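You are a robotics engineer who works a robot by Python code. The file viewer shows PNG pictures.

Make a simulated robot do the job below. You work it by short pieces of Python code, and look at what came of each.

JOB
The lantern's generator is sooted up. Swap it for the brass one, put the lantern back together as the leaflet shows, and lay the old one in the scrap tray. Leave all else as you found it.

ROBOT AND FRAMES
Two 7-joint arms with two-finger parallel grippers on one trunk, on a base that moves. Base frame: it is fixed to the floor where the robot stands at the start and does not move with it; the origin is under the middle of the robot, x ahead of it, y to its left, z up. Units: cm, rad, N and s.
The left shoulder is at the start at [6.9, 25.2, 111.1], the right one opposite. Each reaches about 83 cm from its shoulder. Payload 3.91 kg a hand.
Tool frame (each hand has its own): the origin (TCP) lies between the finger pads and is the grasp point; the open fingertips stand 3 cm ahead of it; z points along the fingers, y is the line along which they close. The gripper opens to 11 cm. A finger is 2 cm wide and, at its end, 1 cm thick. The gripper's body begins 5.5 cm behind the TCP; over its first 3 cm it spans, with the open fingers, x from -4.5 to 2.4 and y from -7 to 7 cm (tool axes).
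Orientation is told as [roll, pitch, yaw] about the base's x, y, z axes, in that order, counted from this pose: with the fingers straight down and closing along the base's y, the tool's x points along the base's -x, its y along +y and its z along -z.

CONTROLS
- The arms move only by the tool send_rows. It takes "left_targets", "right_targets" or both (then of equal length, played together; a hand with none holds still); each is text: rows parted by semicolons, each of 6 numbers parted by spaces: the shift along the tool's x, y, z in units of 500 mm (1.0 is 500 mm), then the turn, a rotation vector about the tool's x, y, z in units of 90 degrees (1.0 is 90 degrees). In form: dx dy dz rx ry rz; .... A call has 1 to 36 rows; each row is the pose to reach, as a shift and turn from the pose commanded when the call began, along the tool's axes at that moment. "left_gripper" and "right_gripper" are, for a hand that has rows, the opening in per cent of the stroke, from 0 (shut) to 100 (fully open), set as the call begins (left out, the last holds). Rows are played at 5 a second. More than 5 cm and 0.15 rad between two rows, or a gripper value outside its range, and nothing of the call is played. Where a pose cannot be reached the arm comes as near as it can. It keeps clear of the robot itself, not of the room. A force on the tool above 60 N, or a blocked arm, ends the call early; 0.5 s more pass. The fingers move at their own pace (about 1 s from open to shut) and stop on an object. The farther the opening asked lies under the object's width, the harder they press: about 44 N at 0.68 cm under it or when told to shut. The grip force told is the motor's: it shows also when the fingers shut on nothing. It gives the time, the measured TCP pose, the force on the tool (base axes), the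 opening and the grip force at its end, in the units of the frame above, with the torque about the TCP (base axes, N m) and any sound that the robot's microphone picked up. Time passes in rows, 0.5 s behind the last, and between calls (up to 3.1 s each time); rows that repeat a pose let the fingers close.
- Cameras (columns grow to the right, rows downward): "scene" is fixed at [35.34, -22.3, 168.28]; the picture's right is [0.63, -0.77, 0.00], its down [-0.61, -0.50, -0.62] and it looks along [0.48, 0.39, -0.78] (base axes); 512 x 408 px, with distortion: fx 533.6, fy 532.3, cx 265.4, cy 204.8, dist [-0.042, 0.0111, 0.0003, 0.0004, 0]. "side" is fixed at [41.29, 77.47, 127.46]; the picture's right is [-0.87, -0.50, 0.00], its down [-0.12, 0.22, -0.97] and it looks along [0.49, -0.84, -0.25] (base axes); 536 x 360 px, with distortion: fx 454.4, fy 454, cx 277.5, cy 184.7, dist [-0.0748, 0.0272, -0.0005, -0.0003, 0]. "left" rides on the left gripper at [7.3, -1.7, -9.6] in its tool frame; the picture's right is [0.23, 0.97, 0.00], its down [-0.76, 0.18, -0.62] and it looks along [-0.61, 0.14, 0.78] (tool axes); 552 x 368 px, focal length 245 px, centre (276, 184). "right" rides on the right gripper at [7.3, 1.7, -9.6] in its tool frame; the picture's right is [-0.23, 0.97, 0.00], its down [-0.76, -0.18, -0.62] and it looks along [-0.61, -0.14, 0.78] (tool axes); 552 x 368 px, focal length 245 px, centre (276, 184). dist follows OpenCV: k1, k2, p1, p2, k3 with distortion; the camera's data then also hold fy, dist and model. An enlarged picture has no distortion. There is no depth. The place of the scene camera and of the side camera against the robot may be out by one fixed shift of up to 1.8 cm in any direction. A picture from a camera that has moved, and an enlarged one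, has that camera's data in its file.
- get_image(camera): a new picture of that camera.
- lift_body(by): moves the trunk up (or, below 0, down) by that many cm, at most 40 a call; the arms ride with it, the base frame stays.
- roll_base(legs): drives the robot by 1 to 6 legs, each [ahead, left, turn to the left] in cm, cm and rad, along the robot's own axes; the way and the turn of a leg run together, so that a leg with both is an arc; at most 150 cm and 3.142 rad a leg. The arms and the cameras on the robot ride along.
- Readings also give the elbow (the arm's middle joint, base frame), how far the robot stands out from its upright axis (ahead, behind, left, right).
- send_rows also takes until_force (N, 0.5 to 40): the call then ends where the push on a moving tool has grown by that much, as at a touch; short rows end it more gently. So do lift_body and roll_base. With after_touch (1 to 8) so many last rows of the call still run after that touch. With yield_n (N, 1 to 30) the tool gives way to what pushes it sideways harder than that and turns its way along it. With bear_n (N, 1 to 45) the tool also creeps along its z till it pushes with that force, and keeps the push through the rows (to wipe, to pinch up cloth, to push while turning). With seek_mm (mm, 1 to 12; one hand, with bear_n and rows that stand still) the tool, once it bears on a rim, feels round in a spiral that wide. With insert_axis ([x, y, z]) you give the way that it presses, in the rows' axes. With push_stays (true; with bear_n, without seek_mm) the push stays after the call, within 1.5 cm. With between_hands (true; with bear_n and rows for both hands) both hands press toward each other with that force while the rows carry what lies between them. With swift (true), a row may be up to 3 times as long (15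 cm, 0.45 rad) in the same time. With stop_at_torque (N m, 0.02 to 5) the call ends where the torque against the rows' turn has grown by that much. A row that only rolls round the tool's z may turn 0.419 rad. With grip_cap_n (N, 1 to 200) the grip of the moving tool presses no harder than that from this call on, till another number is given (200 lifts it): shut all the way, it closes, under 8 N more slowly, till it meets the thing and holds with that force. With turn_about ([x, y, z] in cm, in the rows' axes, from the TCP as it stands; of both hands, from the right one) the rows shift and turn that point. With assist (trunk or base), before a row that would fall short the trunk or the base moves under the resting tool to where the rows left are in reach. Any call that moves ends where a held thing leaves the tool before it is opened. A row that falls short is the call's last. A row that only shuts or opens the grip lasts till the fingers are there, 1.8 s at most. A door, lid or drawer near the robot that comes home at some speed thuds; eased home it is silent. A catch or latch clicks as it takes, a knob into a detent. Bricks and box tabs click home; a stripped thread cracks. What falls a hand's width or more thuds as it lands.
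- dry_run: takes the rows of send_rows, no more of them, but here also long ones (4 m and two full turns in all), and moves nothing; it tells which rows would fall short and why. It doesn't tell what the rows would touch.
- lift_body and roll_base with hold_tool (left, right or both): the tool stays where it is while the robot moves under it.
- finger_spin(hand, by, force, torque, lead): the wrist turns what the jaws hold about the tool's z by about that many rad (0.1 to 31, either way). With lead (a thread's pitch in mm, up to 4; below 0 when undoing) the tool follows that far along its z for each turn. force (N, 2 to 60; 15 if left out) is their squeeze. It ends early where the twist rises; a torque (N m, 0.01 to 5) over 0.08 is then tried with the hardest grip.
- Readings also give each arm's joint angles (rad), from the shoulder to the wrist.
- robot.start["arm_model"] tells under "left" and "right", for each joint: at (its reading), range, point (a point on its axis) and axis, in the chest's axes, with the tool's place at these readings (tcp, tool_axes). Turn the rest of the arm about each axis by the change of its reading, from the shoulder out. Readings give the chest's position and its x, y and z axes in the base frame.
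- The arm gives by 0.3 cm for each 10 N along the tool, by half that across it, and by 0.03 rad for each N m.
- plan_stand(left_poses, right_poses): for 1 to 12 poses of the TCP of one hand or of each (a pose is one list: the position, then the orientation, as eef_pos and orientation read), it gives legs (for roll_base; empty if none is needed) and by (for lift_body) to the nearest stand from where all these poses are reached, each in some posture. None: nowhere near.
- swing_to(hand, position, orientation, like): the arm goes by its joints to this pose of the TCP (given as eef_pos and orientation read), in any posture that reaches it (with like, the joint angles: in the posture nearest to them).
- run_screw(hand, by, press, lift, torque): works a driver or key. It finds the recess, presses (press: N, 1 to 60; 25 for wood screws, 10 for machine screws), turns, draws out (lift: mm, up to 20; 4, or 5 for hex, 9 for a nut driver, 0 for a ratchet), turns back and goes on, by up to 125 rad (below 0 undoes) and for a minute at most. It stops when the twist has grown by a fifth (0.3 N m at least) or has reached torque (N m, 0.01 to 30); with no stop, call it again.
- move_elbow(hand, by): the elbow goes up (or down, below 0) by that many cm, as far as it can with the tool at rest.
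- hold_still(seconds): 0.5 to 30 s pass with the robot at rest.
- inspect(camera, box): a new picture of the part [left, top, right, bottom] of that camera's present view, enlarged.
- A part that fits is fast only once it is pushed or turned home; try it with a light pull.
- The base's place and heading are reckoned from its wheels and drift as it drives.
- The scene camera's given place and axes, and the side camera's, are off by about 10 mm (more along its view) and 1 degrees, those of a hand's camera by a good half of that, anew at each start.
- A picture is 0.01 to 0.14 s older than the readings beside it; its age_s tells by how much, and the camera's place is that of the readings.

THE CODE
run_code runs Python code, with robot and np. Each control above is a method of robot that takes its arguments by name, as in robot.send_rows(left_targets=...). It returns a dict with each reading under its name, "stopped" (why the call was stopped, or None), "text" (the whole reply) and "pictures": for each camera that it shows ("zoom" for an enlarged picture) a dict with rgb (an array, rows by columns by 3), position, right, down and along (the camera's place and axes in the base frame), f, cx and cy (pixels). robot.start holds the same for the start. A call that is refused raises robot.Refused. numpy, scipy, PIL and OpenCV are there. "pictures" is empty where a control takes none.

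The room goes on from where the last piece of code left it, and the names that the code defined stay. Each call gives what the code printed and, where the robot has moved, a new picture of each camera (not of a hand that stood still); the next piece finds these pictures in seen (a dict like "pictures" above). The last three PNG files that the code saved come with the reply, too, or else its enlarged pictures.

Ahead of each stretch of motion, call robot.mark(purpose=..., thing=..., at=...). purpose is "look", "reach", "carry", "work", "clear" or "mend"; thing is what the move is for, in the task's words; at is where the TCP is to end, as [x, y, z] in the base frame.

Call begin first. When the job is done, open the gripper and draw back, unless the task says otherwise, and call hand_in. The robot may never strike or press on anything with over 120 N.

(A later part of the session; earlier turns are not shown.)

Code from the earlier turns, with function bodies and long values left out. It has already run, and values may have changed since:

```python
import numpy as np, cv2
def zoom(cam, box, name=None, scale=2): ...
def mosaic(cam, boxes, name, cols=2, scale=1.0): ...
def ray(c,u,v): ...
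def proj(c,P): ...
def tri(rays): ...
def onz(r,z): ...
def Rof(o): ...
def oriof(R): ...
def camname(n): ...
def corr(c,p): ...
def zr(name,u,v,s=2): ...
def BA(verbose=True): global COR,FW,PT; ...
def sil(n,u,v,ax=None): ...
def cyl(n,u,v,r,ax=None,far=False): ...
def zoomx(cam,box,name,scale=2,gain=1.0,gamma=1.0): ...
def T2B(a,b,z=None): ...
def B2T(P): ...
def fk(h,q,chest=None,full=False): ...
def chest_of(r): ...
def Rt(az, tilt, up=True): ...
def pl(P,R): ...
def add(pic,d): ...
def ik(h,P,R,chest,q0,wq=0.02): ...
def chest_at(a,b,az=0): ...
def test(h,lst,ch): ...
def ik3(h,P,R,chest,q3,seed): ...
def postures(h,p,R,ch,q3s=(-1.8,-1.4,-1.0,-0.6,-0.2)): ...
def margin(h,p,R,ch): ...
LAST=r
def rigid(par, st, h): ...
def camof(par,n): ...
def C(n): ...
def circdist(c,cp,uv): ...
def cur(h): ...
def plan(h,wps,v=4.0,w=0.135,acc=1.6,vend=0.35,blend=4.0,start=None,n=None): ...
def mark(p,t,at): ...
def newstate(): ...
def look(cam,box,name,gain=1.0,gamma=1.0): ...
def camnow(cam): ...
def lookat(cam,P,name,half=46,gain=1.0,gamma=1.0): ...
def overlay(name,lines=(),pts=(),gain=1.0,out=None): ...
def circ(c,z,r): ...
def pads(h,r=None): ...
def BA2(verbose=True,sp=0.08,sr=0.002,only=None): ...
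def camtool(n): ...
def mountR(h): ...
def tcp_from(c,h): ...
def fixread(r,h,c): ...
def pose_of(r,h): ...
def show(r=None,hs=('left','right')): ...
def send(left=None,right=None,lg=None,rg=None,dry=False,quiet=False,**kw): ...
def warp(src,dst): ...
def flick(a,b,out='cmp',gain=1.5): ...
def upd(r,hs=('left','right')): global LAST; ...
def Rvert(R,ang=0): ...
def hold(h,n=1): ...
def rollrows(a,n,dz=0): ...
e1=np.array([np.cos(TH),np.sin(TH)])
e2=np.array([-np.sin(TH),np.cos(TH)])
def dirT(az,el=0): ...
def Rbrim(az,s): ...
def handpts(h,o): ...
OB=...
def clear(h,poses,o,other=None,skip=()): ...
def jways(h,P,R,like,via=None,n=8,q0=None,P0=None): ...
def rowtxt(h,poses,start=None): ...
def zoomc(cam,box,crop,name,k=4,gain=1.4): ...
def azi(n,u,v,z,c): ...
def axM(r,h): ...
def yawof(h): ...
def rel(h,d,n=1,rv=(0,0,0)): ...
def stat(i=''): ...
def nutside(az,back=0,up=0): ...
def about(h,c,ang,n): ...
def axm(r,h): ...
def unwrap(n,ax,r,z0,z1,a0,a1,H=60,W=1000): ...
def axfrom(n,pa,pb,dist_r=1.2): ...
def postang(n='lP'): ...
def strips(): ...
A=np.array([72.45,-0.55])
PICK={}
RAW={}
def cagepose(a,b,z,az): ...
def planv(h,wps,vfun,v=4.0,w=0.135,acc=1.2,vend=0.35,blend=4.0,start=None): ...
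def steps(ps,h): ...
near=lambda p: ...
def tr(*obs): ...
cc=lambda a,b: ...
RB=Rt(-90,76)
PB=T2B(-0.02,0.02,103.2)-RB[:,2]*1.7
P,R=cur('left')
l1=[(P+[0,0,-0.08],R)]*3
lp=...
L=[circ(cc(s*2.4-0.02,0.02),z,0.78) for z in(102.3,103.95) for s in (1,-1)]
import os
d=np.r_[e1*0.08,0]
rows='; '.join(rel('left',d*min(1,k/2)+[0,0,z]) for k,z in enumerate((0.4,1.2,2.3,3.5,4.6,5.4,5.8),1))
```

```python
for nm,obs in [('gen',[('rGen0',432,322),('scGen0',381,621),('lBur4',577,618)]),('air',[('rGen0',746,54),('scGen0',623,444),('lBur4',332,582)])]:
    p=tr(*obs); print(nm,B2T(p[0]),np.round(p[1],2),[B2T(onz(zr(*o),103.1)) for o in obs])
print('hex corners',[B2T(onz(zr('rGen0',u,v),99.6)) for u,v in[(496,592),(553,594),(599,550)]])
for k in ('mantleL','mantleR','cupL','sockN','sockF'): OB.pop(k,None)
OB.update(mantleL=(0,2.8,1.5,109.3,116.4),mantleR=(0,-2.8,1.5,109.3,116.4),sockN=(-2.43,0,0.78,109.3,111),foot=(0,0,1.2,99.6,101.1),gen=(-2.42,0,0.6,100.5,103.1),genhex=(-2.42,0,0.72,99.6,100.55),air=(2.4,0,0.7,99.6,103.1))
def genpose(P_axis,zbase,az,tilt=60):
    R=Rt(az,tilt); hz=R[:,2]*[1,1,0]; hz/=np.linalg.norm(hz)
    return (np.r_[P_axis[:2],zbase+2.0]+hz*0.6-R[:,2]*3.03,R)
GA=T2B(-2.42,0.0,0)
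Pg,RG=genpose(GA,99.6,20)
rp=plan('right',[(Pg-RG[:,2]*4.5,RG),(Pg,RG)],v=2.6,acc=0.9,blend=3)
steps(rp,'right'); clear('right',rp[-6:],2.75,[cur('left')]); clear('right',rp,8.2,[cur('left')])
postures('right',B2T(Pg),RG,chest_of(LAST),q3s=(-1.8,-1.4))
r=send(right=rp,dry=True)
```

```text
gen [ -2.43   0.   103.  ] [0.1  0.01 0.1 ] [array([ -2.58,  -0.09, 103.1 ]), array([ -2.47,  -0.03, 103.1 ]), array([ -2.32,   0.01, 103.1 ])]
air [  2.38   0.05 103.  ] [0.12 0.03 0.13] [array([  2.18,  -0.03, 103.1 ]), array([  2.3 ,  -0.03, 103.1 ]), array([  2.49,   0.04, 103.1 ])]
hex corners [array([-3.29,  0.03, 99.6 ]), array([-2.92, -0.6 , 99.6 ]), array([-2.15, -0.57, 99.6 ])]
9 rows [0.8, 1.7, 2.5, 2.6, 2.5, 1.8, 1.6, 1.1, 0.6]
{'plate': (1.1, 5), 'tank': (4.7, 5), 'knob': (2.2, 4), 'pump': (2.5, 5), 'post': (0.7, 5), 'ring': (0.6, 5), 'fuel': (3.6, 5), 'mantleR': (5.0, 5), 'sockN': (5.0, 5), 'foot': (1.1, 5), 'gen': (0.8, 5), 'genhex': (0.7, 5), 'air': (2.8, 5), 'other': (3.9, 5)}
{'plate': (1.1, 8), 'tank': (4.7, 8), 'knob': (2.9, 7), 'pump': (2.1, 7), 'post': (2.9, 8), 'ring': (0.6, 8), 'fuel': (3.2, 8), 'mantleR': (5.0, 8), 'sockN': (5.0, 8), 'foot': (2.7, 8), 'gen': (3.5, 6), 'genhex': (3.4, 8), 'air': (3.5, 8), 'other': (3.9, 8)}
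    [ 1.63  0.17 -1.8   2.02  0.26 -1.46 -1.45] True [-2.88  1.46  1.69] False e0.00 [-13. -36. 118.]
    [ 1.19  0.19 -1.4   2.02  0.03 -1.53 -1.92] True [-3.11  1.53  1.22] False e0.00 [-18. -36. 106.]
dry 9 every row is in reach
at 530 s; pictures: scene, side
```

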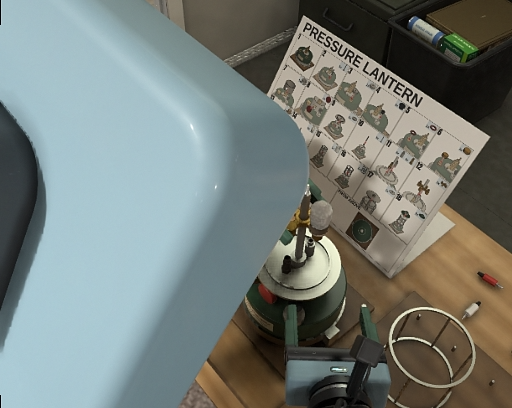

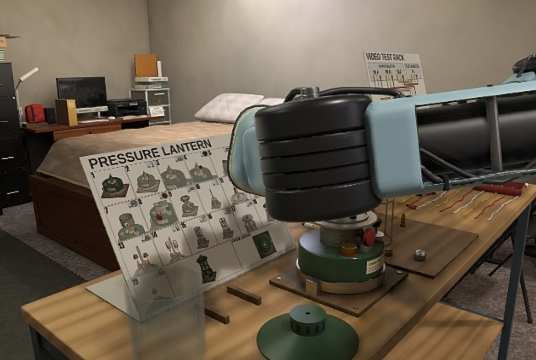

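```python
mark('reach','sooty generator',Pg)
send(right=rp,rg=25)
look('right',[206,85,356,205],'rGen1',gain=2.0,gamma=0.8)
g=GA[:2]
overlay('rGen1',pads('right')+[circ(g,103.0,0.47),circ(g,102.3,0.585),circ(g,99.6,0.72)],gain=2.0,out='o1')
lookat('scene',T2B(-2.4,0,102),'scGen1',half=43,gain=1.3)
look('left',[216,170,336,250],'lGen1',gain=1.8)
```

```text
t 532.3 stopped: None chest [23.82, -0.64, 124.46] base [23.78, -0.11, -0.16]
right T [ -4.11  -0.67 103.05] B [ 68.3   -0.58 103.05] z [0.853, 0.163, -0.496] y [0.189, -0.982, 0.003] F [0.5, 0.2, -0.4] M [0.0, -0.02, -0.02] open 2.77 grip 0.1 q [ 1.74  0.14 -1.9   2.01  0.31 -1.42 -1.34]
at 532 s; pictures: scene, right, side, o1.png, scGen1.png, lGen1.png
```

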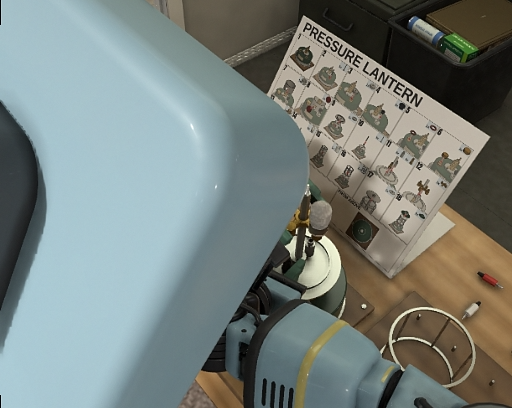

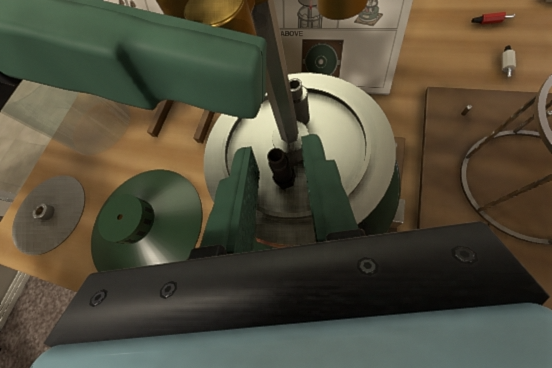

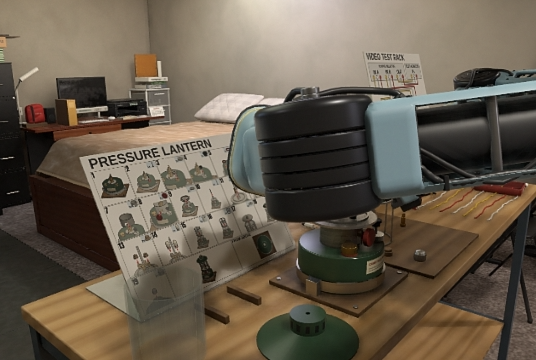

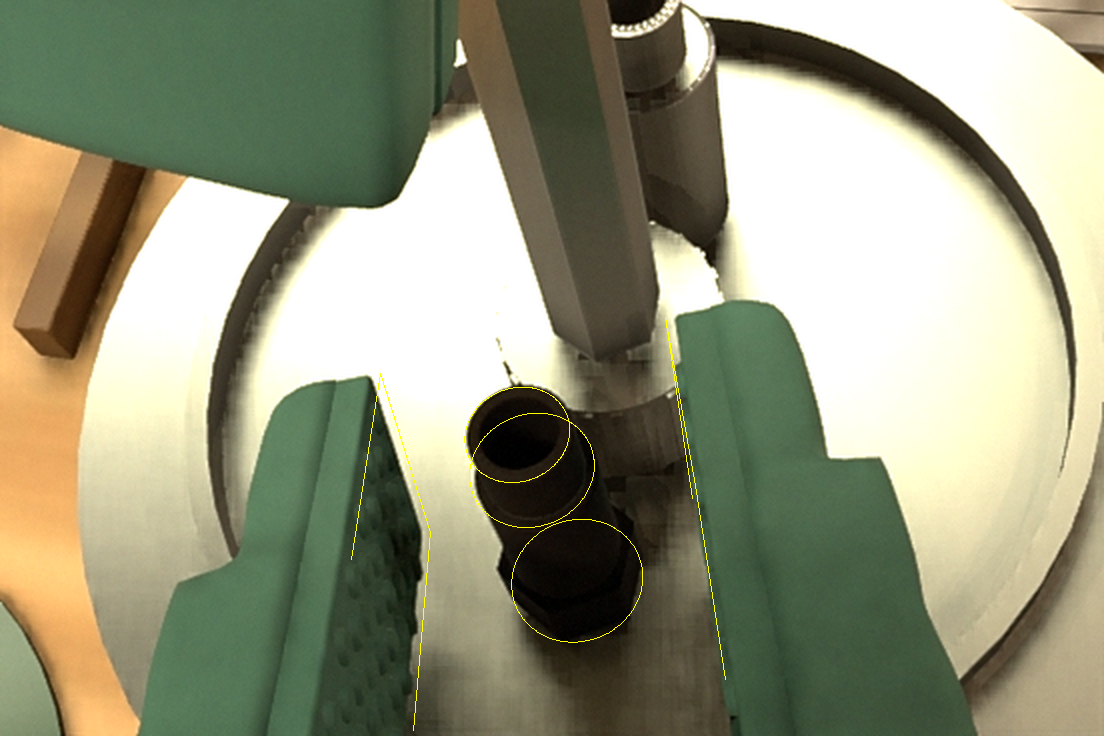

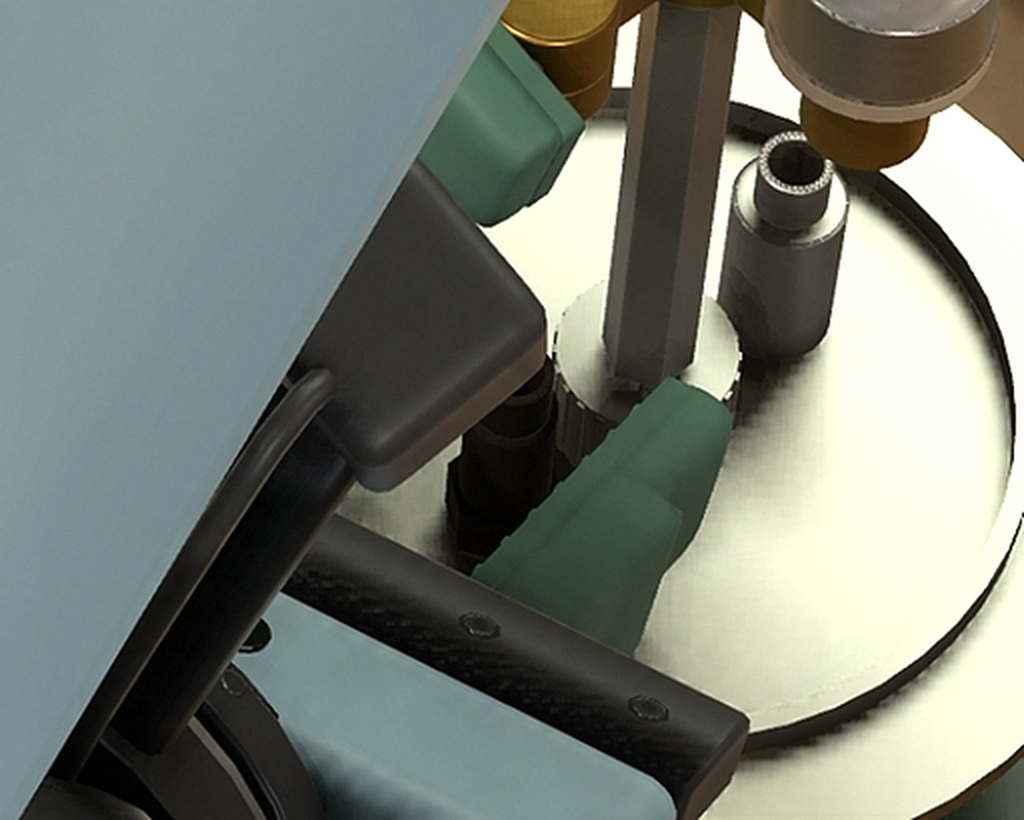

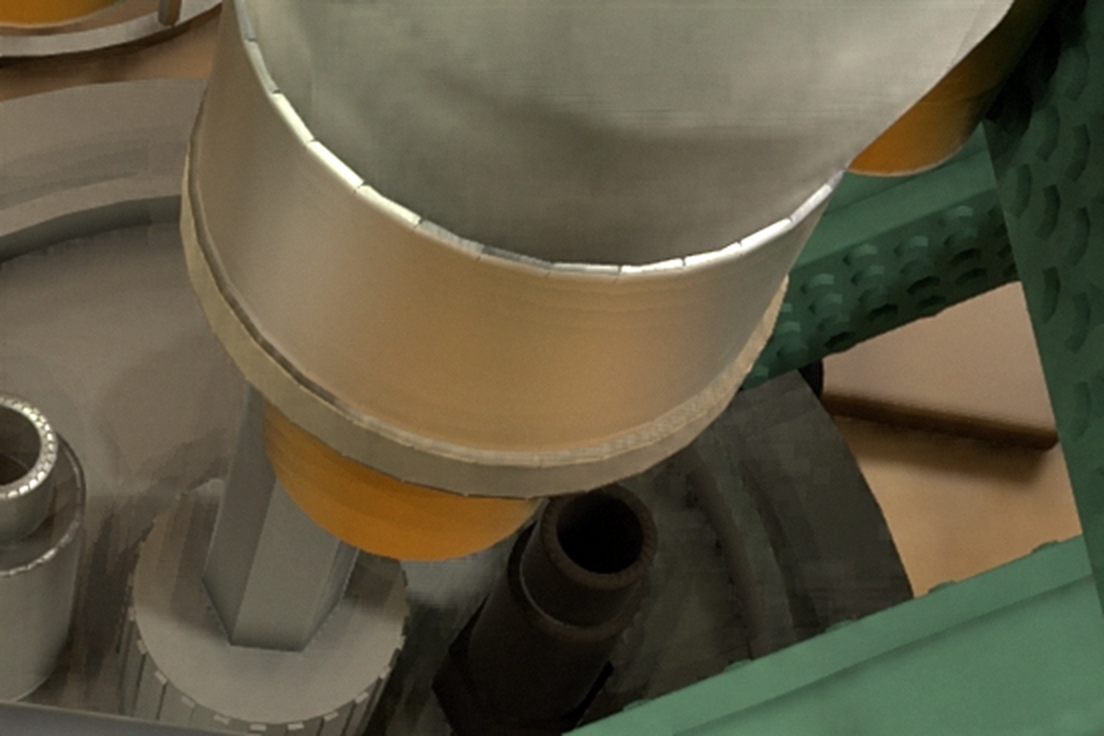

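```python
row='0 %.5f 0 0 0 0'%(-0.04/50)
upd(robot.send_rows(right_targets='; '.join([row]*4),right_gripper=0,grip_cap_n=40)); show(hs=['right'])
PICK['gen']=cur('right'); RAW['gen']=(LAST['right_eef_pos'],LAST['right_orientation']); print(RAW['gen'])
look('right',[206,85,356,205],'rGen2',gain=2.0,gamma=0.8)
lookat('scene',T2B(-2.4,0,102),'scGen2',half=43,gain=1.3)
if 0.8<LAST['right_opening']<1.5:
    mark('work','sooty generator',cur('right')[0]+[0,0,2.0])
    upd(robot.send_rows(right_targets=rel('right',[0,0,2.0],12),until_force=14)); show(hs=['right'])
    look('right',[206,85,356,205],'rGen3',gain=2.0,gamma=0.8)
    look('left',[236,190,346,263],'lGen3',gain=2.2)
```

```text
t 533.7 stopped: None chest [23.82, -0.62, 124.46] base [23.78, -0.1, -0.16]
right T [ -4.21  -0.7  102.98] B [ 68.2   -0.59 102.98] z [0.85, 0.166, -0.5] y [0.189, -0.982, -0.004] F [0.5, -0.4, -0.3] M [-0.01, 0.0, 0.0] open 0.97 grip 44.1 q [ 1.74  0.14 -1.89  2.01  0.31 -1.41 -1.34]
['left_mean force: [-0.11, 0.19, -0.81]', 'right_mean force: [0.17, 0.4, 0.22]']
([68.196, -0.589, 102.977], [-0.009, 1.049, -2.96])
t 536.4 stopped: None chest [23.85, -0.63, 124.43] base [23.78, -0.11, -0.16]
right T [ -4.23  -0.56 105.1 ] B [ 68.2   -0.44 105.1 ] z [0.85, 0.168, -0.499] y [0.191, -0.982, -0.006] F [-0.6, 1.1, 0.3] M [0.01, 0.03, 0.01] open 0.97 grip 44.1 q [ 1.79  0.15 -1.87  2.03  0.37 -1.42 -1.34]
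at 536 s; pictures: scene, right, side, scGen2.png, rGen3.png, lGen3.png
```

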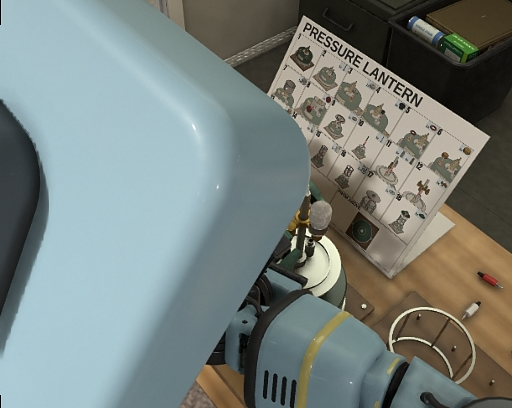

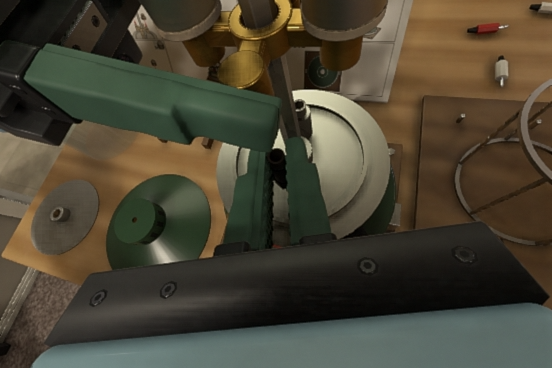

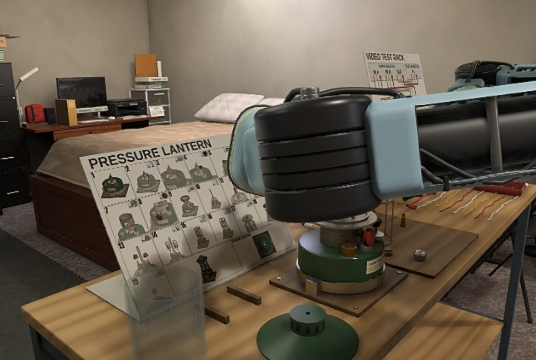

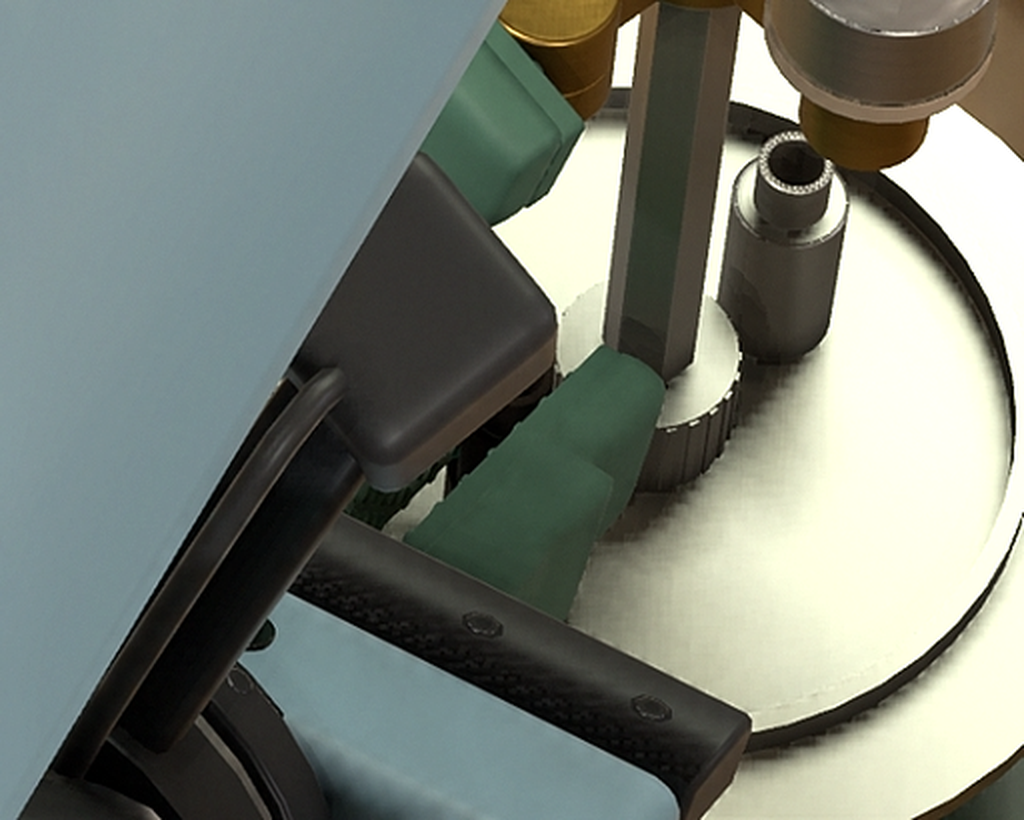

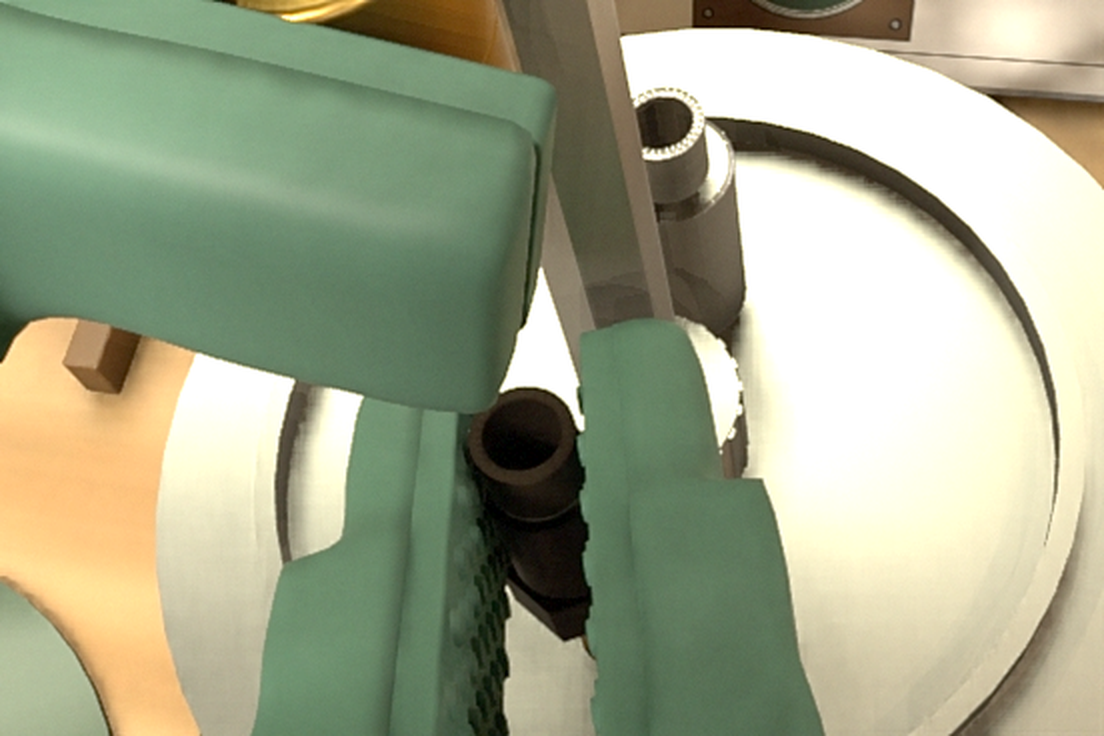

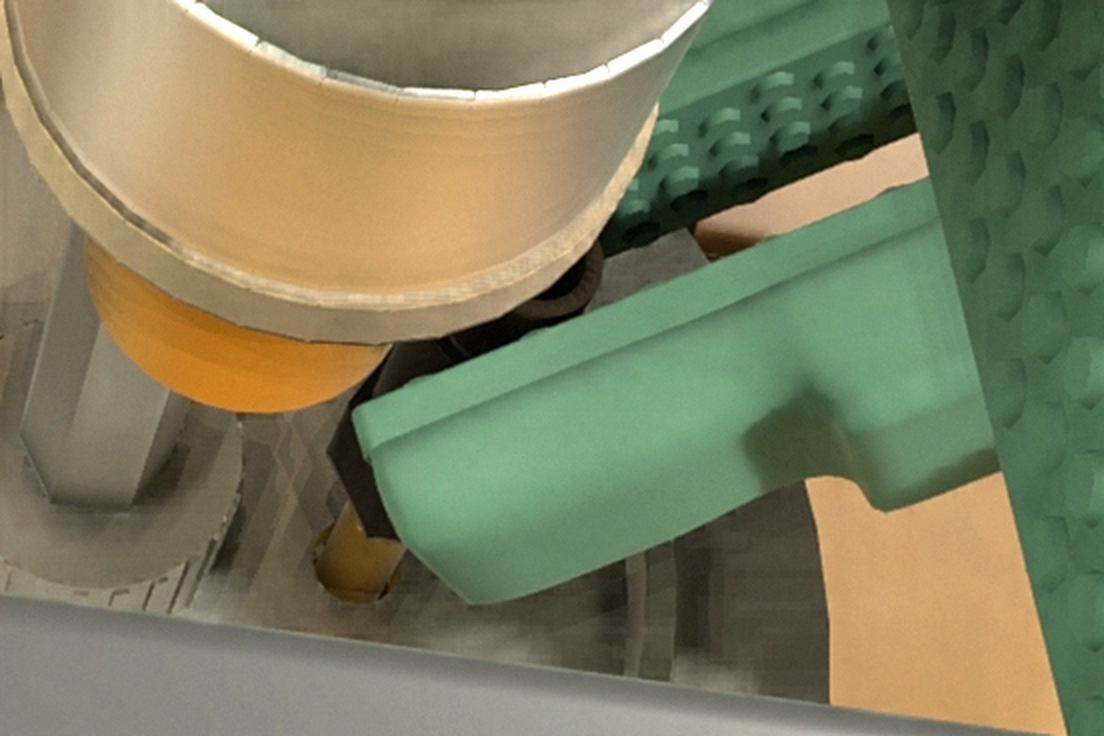

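```python
look('scene',[362,145,408,195],'scStep11',gain=1.3)
look('side',[318,200,378,240],'sdStub',gain=1.8)
look('right',[250,140,320,205],'rStub',gain=1.6,gamma=0.7)
overlay('lGen3',[circ(GA[:2],z,0.32) for z in (99.6,100.6,101.1,101.6)],gain=2.2,out='o1')
os.utime('scStep11.png'); os.utime('sdStub.png')
print(LAST['text'])
```

```text
time_s: 536.4
left_eef_pos: [72.83, 1.1, 110.52]
left_orientation: [0.003, 1.323, 1.414]
left_contact_force: [0.0, 0.1, -1.2]
left_wrist_torque: [0.02, -0.01, -0.03]
left_opening: 6.3
left_grasp_force: 43.9
left_joint angles: [1.628, 0.867, -1.611, 1.696, -0.33, 0.719, -1.515]
left_elbow: [56.76, 43.15, 120.01]
right_eef_pos: [68.29, -0.53, 105.0]
right_orientation: [-0.009, 1.049, -2.96]
right_contact_force: [-0.6, 1.1, 0.3]
right_wrist_torque: [0.01, 0.03, 0.01]
right_opening: 0.97
right_grasp_force: 44.1
right_joint angles: [1.789, 0.147, -1.869, 2.033, 0.367, -1.421, -1.342]
right_elbow: [54.02, -33.21, 123.12]
right joints allow a turn about the tool's z of: [3.665, -1.92]
trunk travel left (down, up): [-49.3, 2.1]
robot x, y, heading: [23.78, -0.11, -0.16]
stands out: [53.8, 28.0, 55.5, 34.3]
chest position: [23.85, -0.63, 124.43]
chest axes: [[0.9634, -0.1581, -0.2166], [0.1619, 0.9868, 0.0], [0.2138, -0.0351, 0.9763]]
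at 536 s; pictures: o1.png, scStep11.png, sdStub.png
```

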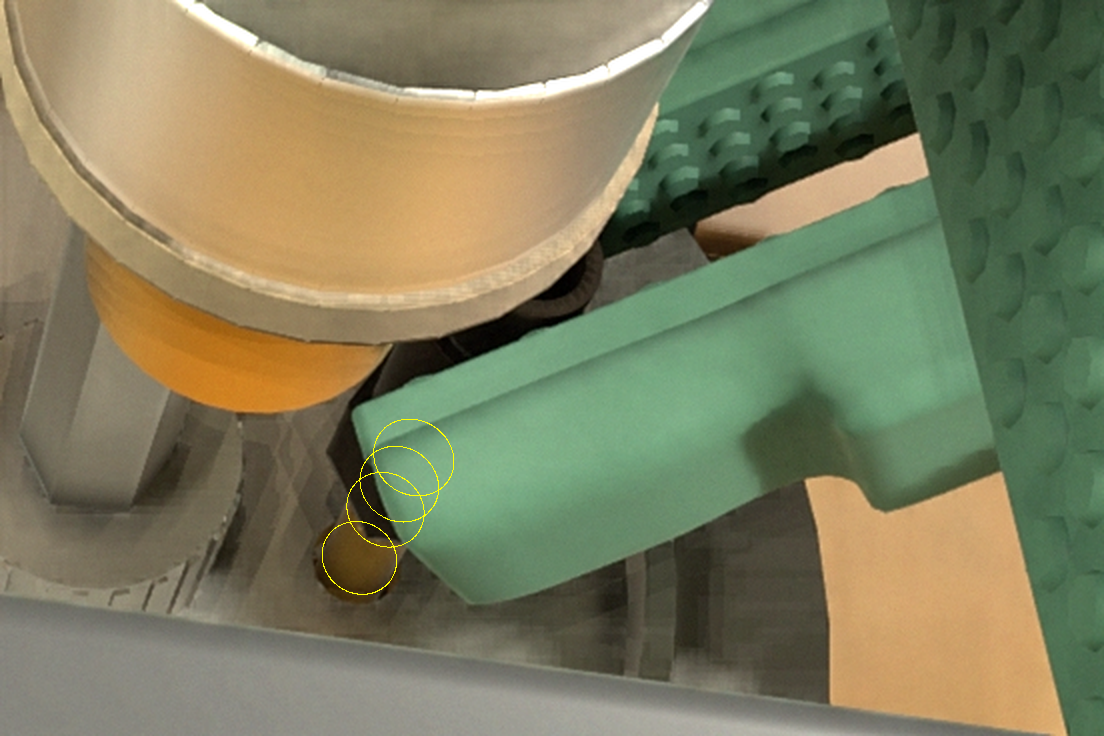

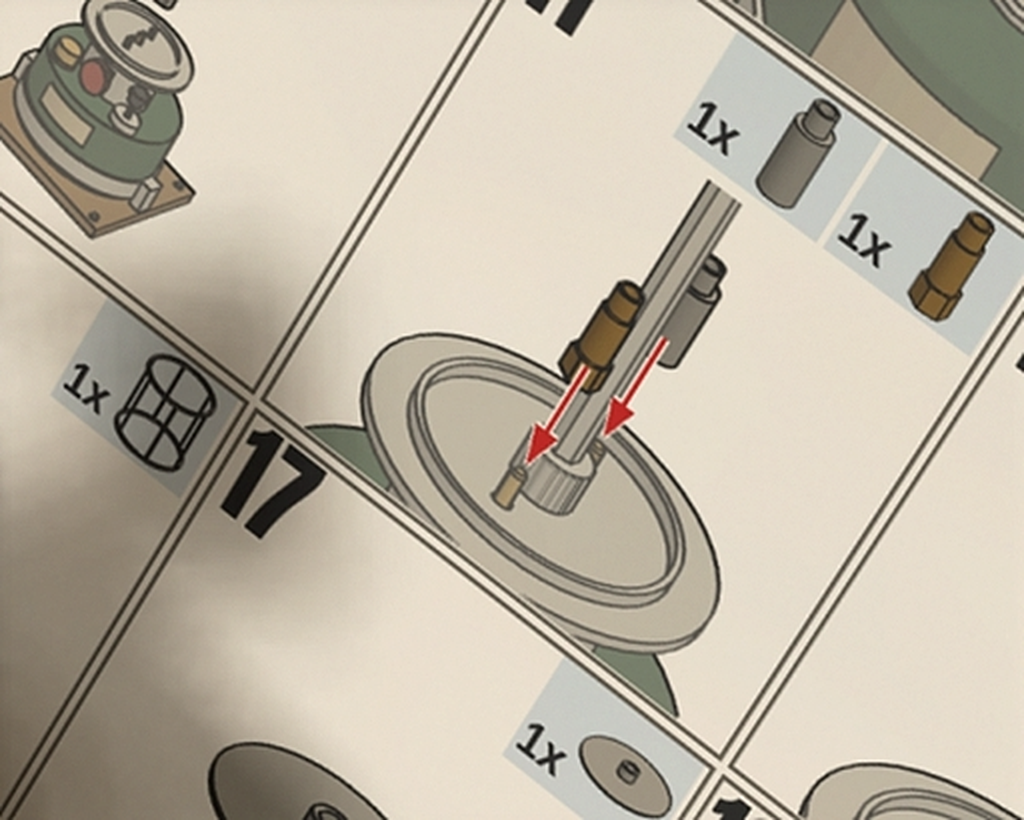

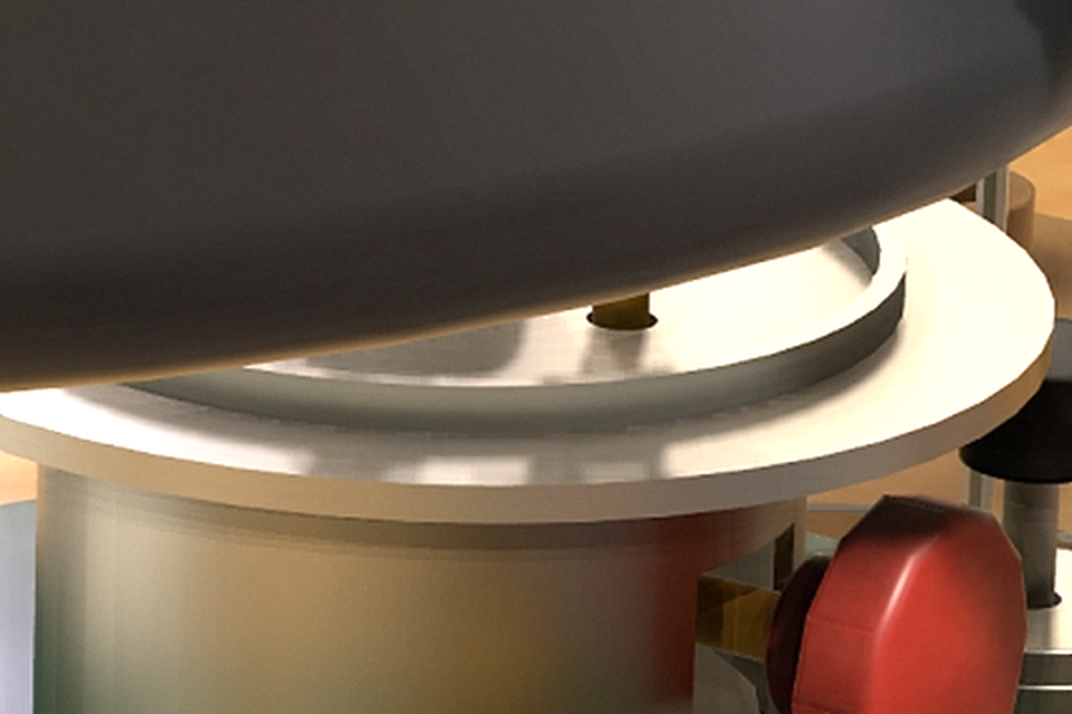

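```python
for k in ('gen','genhex'): OB.pop(k,None)
OB['stub']=(-2.42,0,0.33,99.6,101.2)
P,R=cur('right')
Pd,_=genpose(T2B(5.0,-39.8,0),86.6,20)
rp=plan('right',[(P+[0,0,0.8],RG),(P+[0,0,0.8]-RG[:,2]*3.6,RG),(T2B(-7.5,-21,105),RG),(Pd+[0,0,8.5]+T2B(-1,0.3,0)-T2B(0,0,0),RG),(Pd+[0,0,0.9],RG)],v=3.6,acc=0.9,blend=[0.5,2,7,4])
steps(rp,'right'); clear('right',rp,1.0,[cur('left')])
off=RG.T@(np.r_[GA[:2],99.6]-PICK['gen'][0]); print('base in tool',off)
print([np.round(B2T(p+R@off),1).tolist() for p,R in rp])
r=send(right=rp,dry=True)
if 'every row' in r['text']:
    mark('carry','sooty generator',Pd)
    send(right=rp)
    look('right',[166,65,396,225],'rOld0',gain=2.0,gamma=0.8)
    look('side',[385,200,430,245],'sdOld0',gain=1.8)
    lookat('scene',T2B(-2.4,0,101),'scStub',half=43,gain=1.2)
```

```text
20 rows [0.7, 1.5, 2.0, 3.1, 3.5, 3.5, 3.5, 3.4, 3.4, 3.4, 3.5, 3.5, 3.5, 3.5, 2.7, 2.2, 2.0, 1.6, 1.1, 0.6]
{'plate': (3.9, 0), 'knob': (4.7, 0), 'pump': (5.0, 0), 'post': (0.6, 0), 'brass': (2.4, 17), 'cageT': (4.3, 10), 'ring': (3.4, 0), 'mantleL': (3.8, 1), 'mantleR': (3.1, 0), 'sockN': (2.5, 1), 'foot': (2.6, 0), 'air': (3.4, 0), 'stub': (2.3, 0), 'table': (1.9, 19), 'other': (1.4, 1)}
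base in tool [-1.97 -0.05  3.35]
[[-2.5, 0.1, 102.4], [-3.7, -0.3, 103.3], [-5.2, -1.5, 104.1], [-5.4, -4.6, 103.8], [-5.5, -8.0, 103.3], [-5.6, -11.5, 102.9], [-5.6, -14.9, 102.4], [-5.3, -18.2, 101.8], [-4.6, -21.5, 101.0], [-3.5, -24.6, 100.2], [-2.1, -27.6, 99.2], [-0.6, -30.6, 98.2], [0.9, -33.5, 97.2], [2.4, -36.5, 96.2], [3.5, -38.5, 94.8], [4.1, -39.5, 92.9], [4.5, -39.7, 90.9], [4.7, -39.7, 89.3], [4.8, -39.8, 88.2], [4.9, -39.8, 87.6]]
dry 20 every row is in reach
t 540.9 stopped: None chest [23.79, -0.63, 124.49] base [23.78, -0.11, -0.16]
right T [  2.92 -40.55  91.52] B [ 68.87 -41.07  91.52] z [0.85, 0.155, -0.502] y [0.182, -0.983, 0.004] F [-0.2, 0.3, -0.6] M [0.0, -0.02, -0.01] open 0.97 grip 44.5 q [ 1.51  1.17 -1.97  1.87 -0.34 -0.42 -1.32]
at 541 s; pictures: scene, right, side, rOld0.png, sdOld0.png, scStub.png
```

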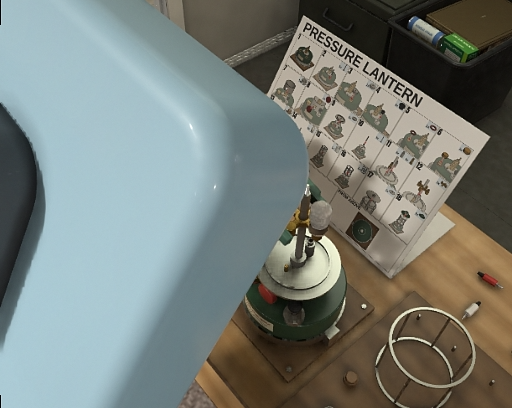

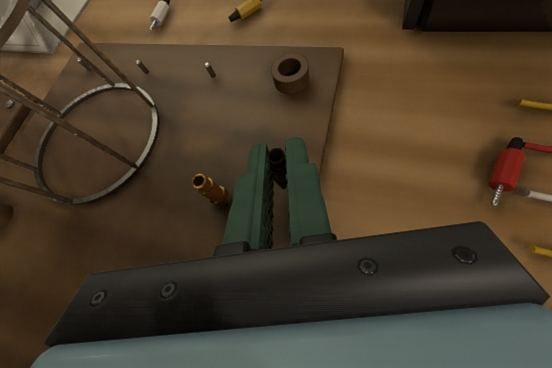

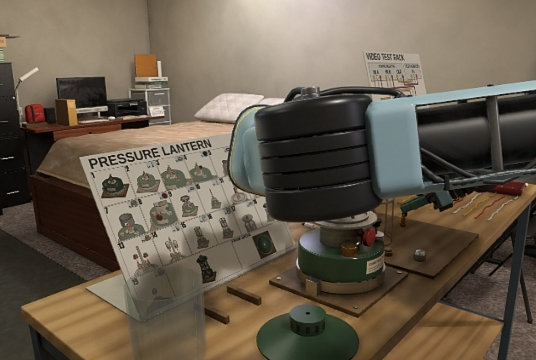

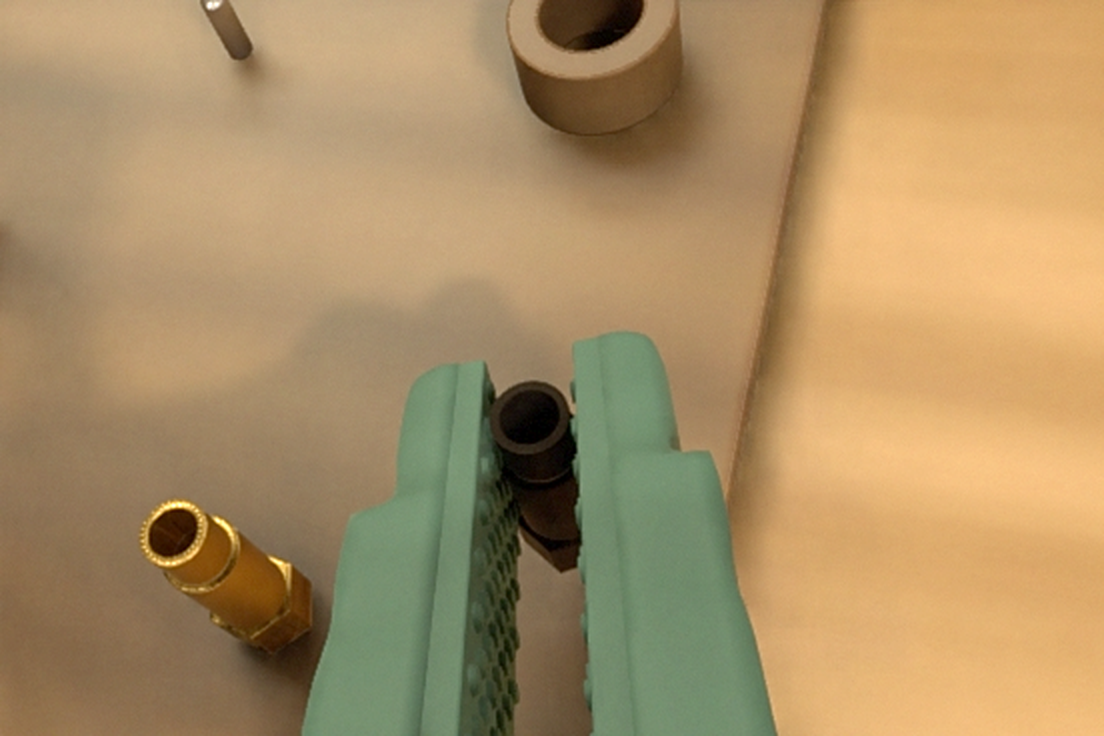

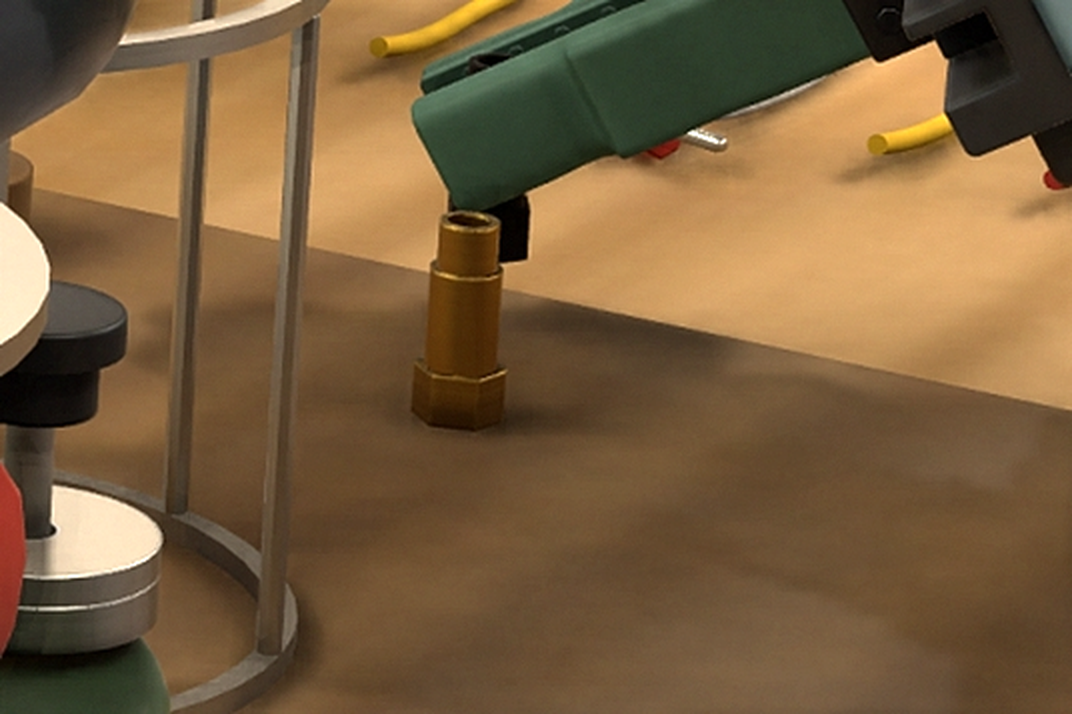

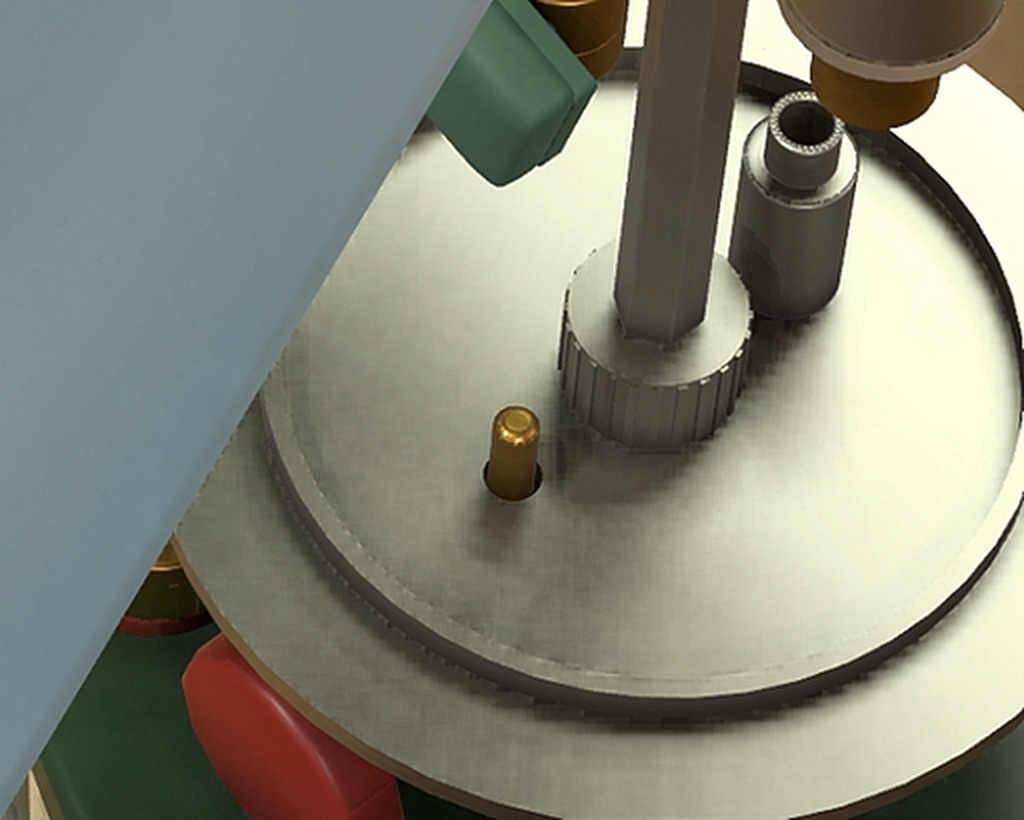

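```python
p=tr(('rOld0',175,534),('sdOld0',470,219)); print('brass top',B2T(p[0]),p[1], B2T(onz(zr('rOld0',175,534),90.0)))
print('edge',B2T(onz(zr('rOld0',735,460),86.6)),B2T(onz(zr('rOld0',822,10),86.6)))
print('brass hex corners',[np.round(B2T(onz(zr('rOld0',u,v),86.6)),2) for u,v in[(274,652),(311,629)]])
print('stub',B2T(onz(zr('scStub',514,478),99.6)), sil('scStub',517,421,GA[:2]))
e=B2T(onz(zr('rOld0',735,460),86.6))[1]; t=B2T(cur('right')[0]+cur('right')[1]@off); print('old base',t)
db=float(np.clip(e+2.0-t[1],0,0.5))
d=np.r_[e2*db,0]
rows='; '.join(rel('right',d*min(1,k/3)+[0,0,-z]) for k,z in enumerate((0.4,0.8,1.05,1.25,1.4,1.55,1.7,1.85,2.0),1))
upd(robot.send_rows(right_targets=rows,until_force=2.0)); show(hs=['right'])
look('right',[166,65,396,225],'rOld1',gain=2.0,gamma=0.8)
look('side',[385,200,430,245],'sdOld1',gain=1.8)
```

```text
brass top [  2.83 -35.18  90.19] [0.02545509203965711, 0.02545509203967457] [  2.91 -35.05  90.  ]
edge [  6.65 -41.9   86.6 ] [ 15.8 -41.9  86.6]
brass hex corners [array([  2.23, -35.28,  86.6 ]), array([  2.71, -35.78,  86.6 ])]
stub [-2.45 -0.05 99.6 ] [ -0.01 100.87]
old base [  4.71 -39.88  88.13]
t 542.5 stopped: stopped in row 6 (right hand): the force on the tool changed by as much as was asked; the commanded pose now lies on the row's line, as far along as the tool got chest [23.8, -0.62, 124.48] base [23.78, -0.1, -0.16]
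right T [  2.94 -40.58  90.14] B [ 68.88 -41.1   90.14] z [0.851, 0.155, -0.503] y [0.182, -0.983, 0.005] F [-0.3, -0.2, 0.4] M [0.03, 0.0, 0.04] open 0.97 grip 44.1 q [ 1.46  1.15 -1.94  1.84 -0.39 -0.42 -1.28]
["stopped in row 6 (right hand): the force on the tool changed by as much as was asked; the commanded pose now lies on the row's line, as far along as the tool got"]
at 543 s; pictures: scene, right, side, rOld1.png, sdOld1.png
```

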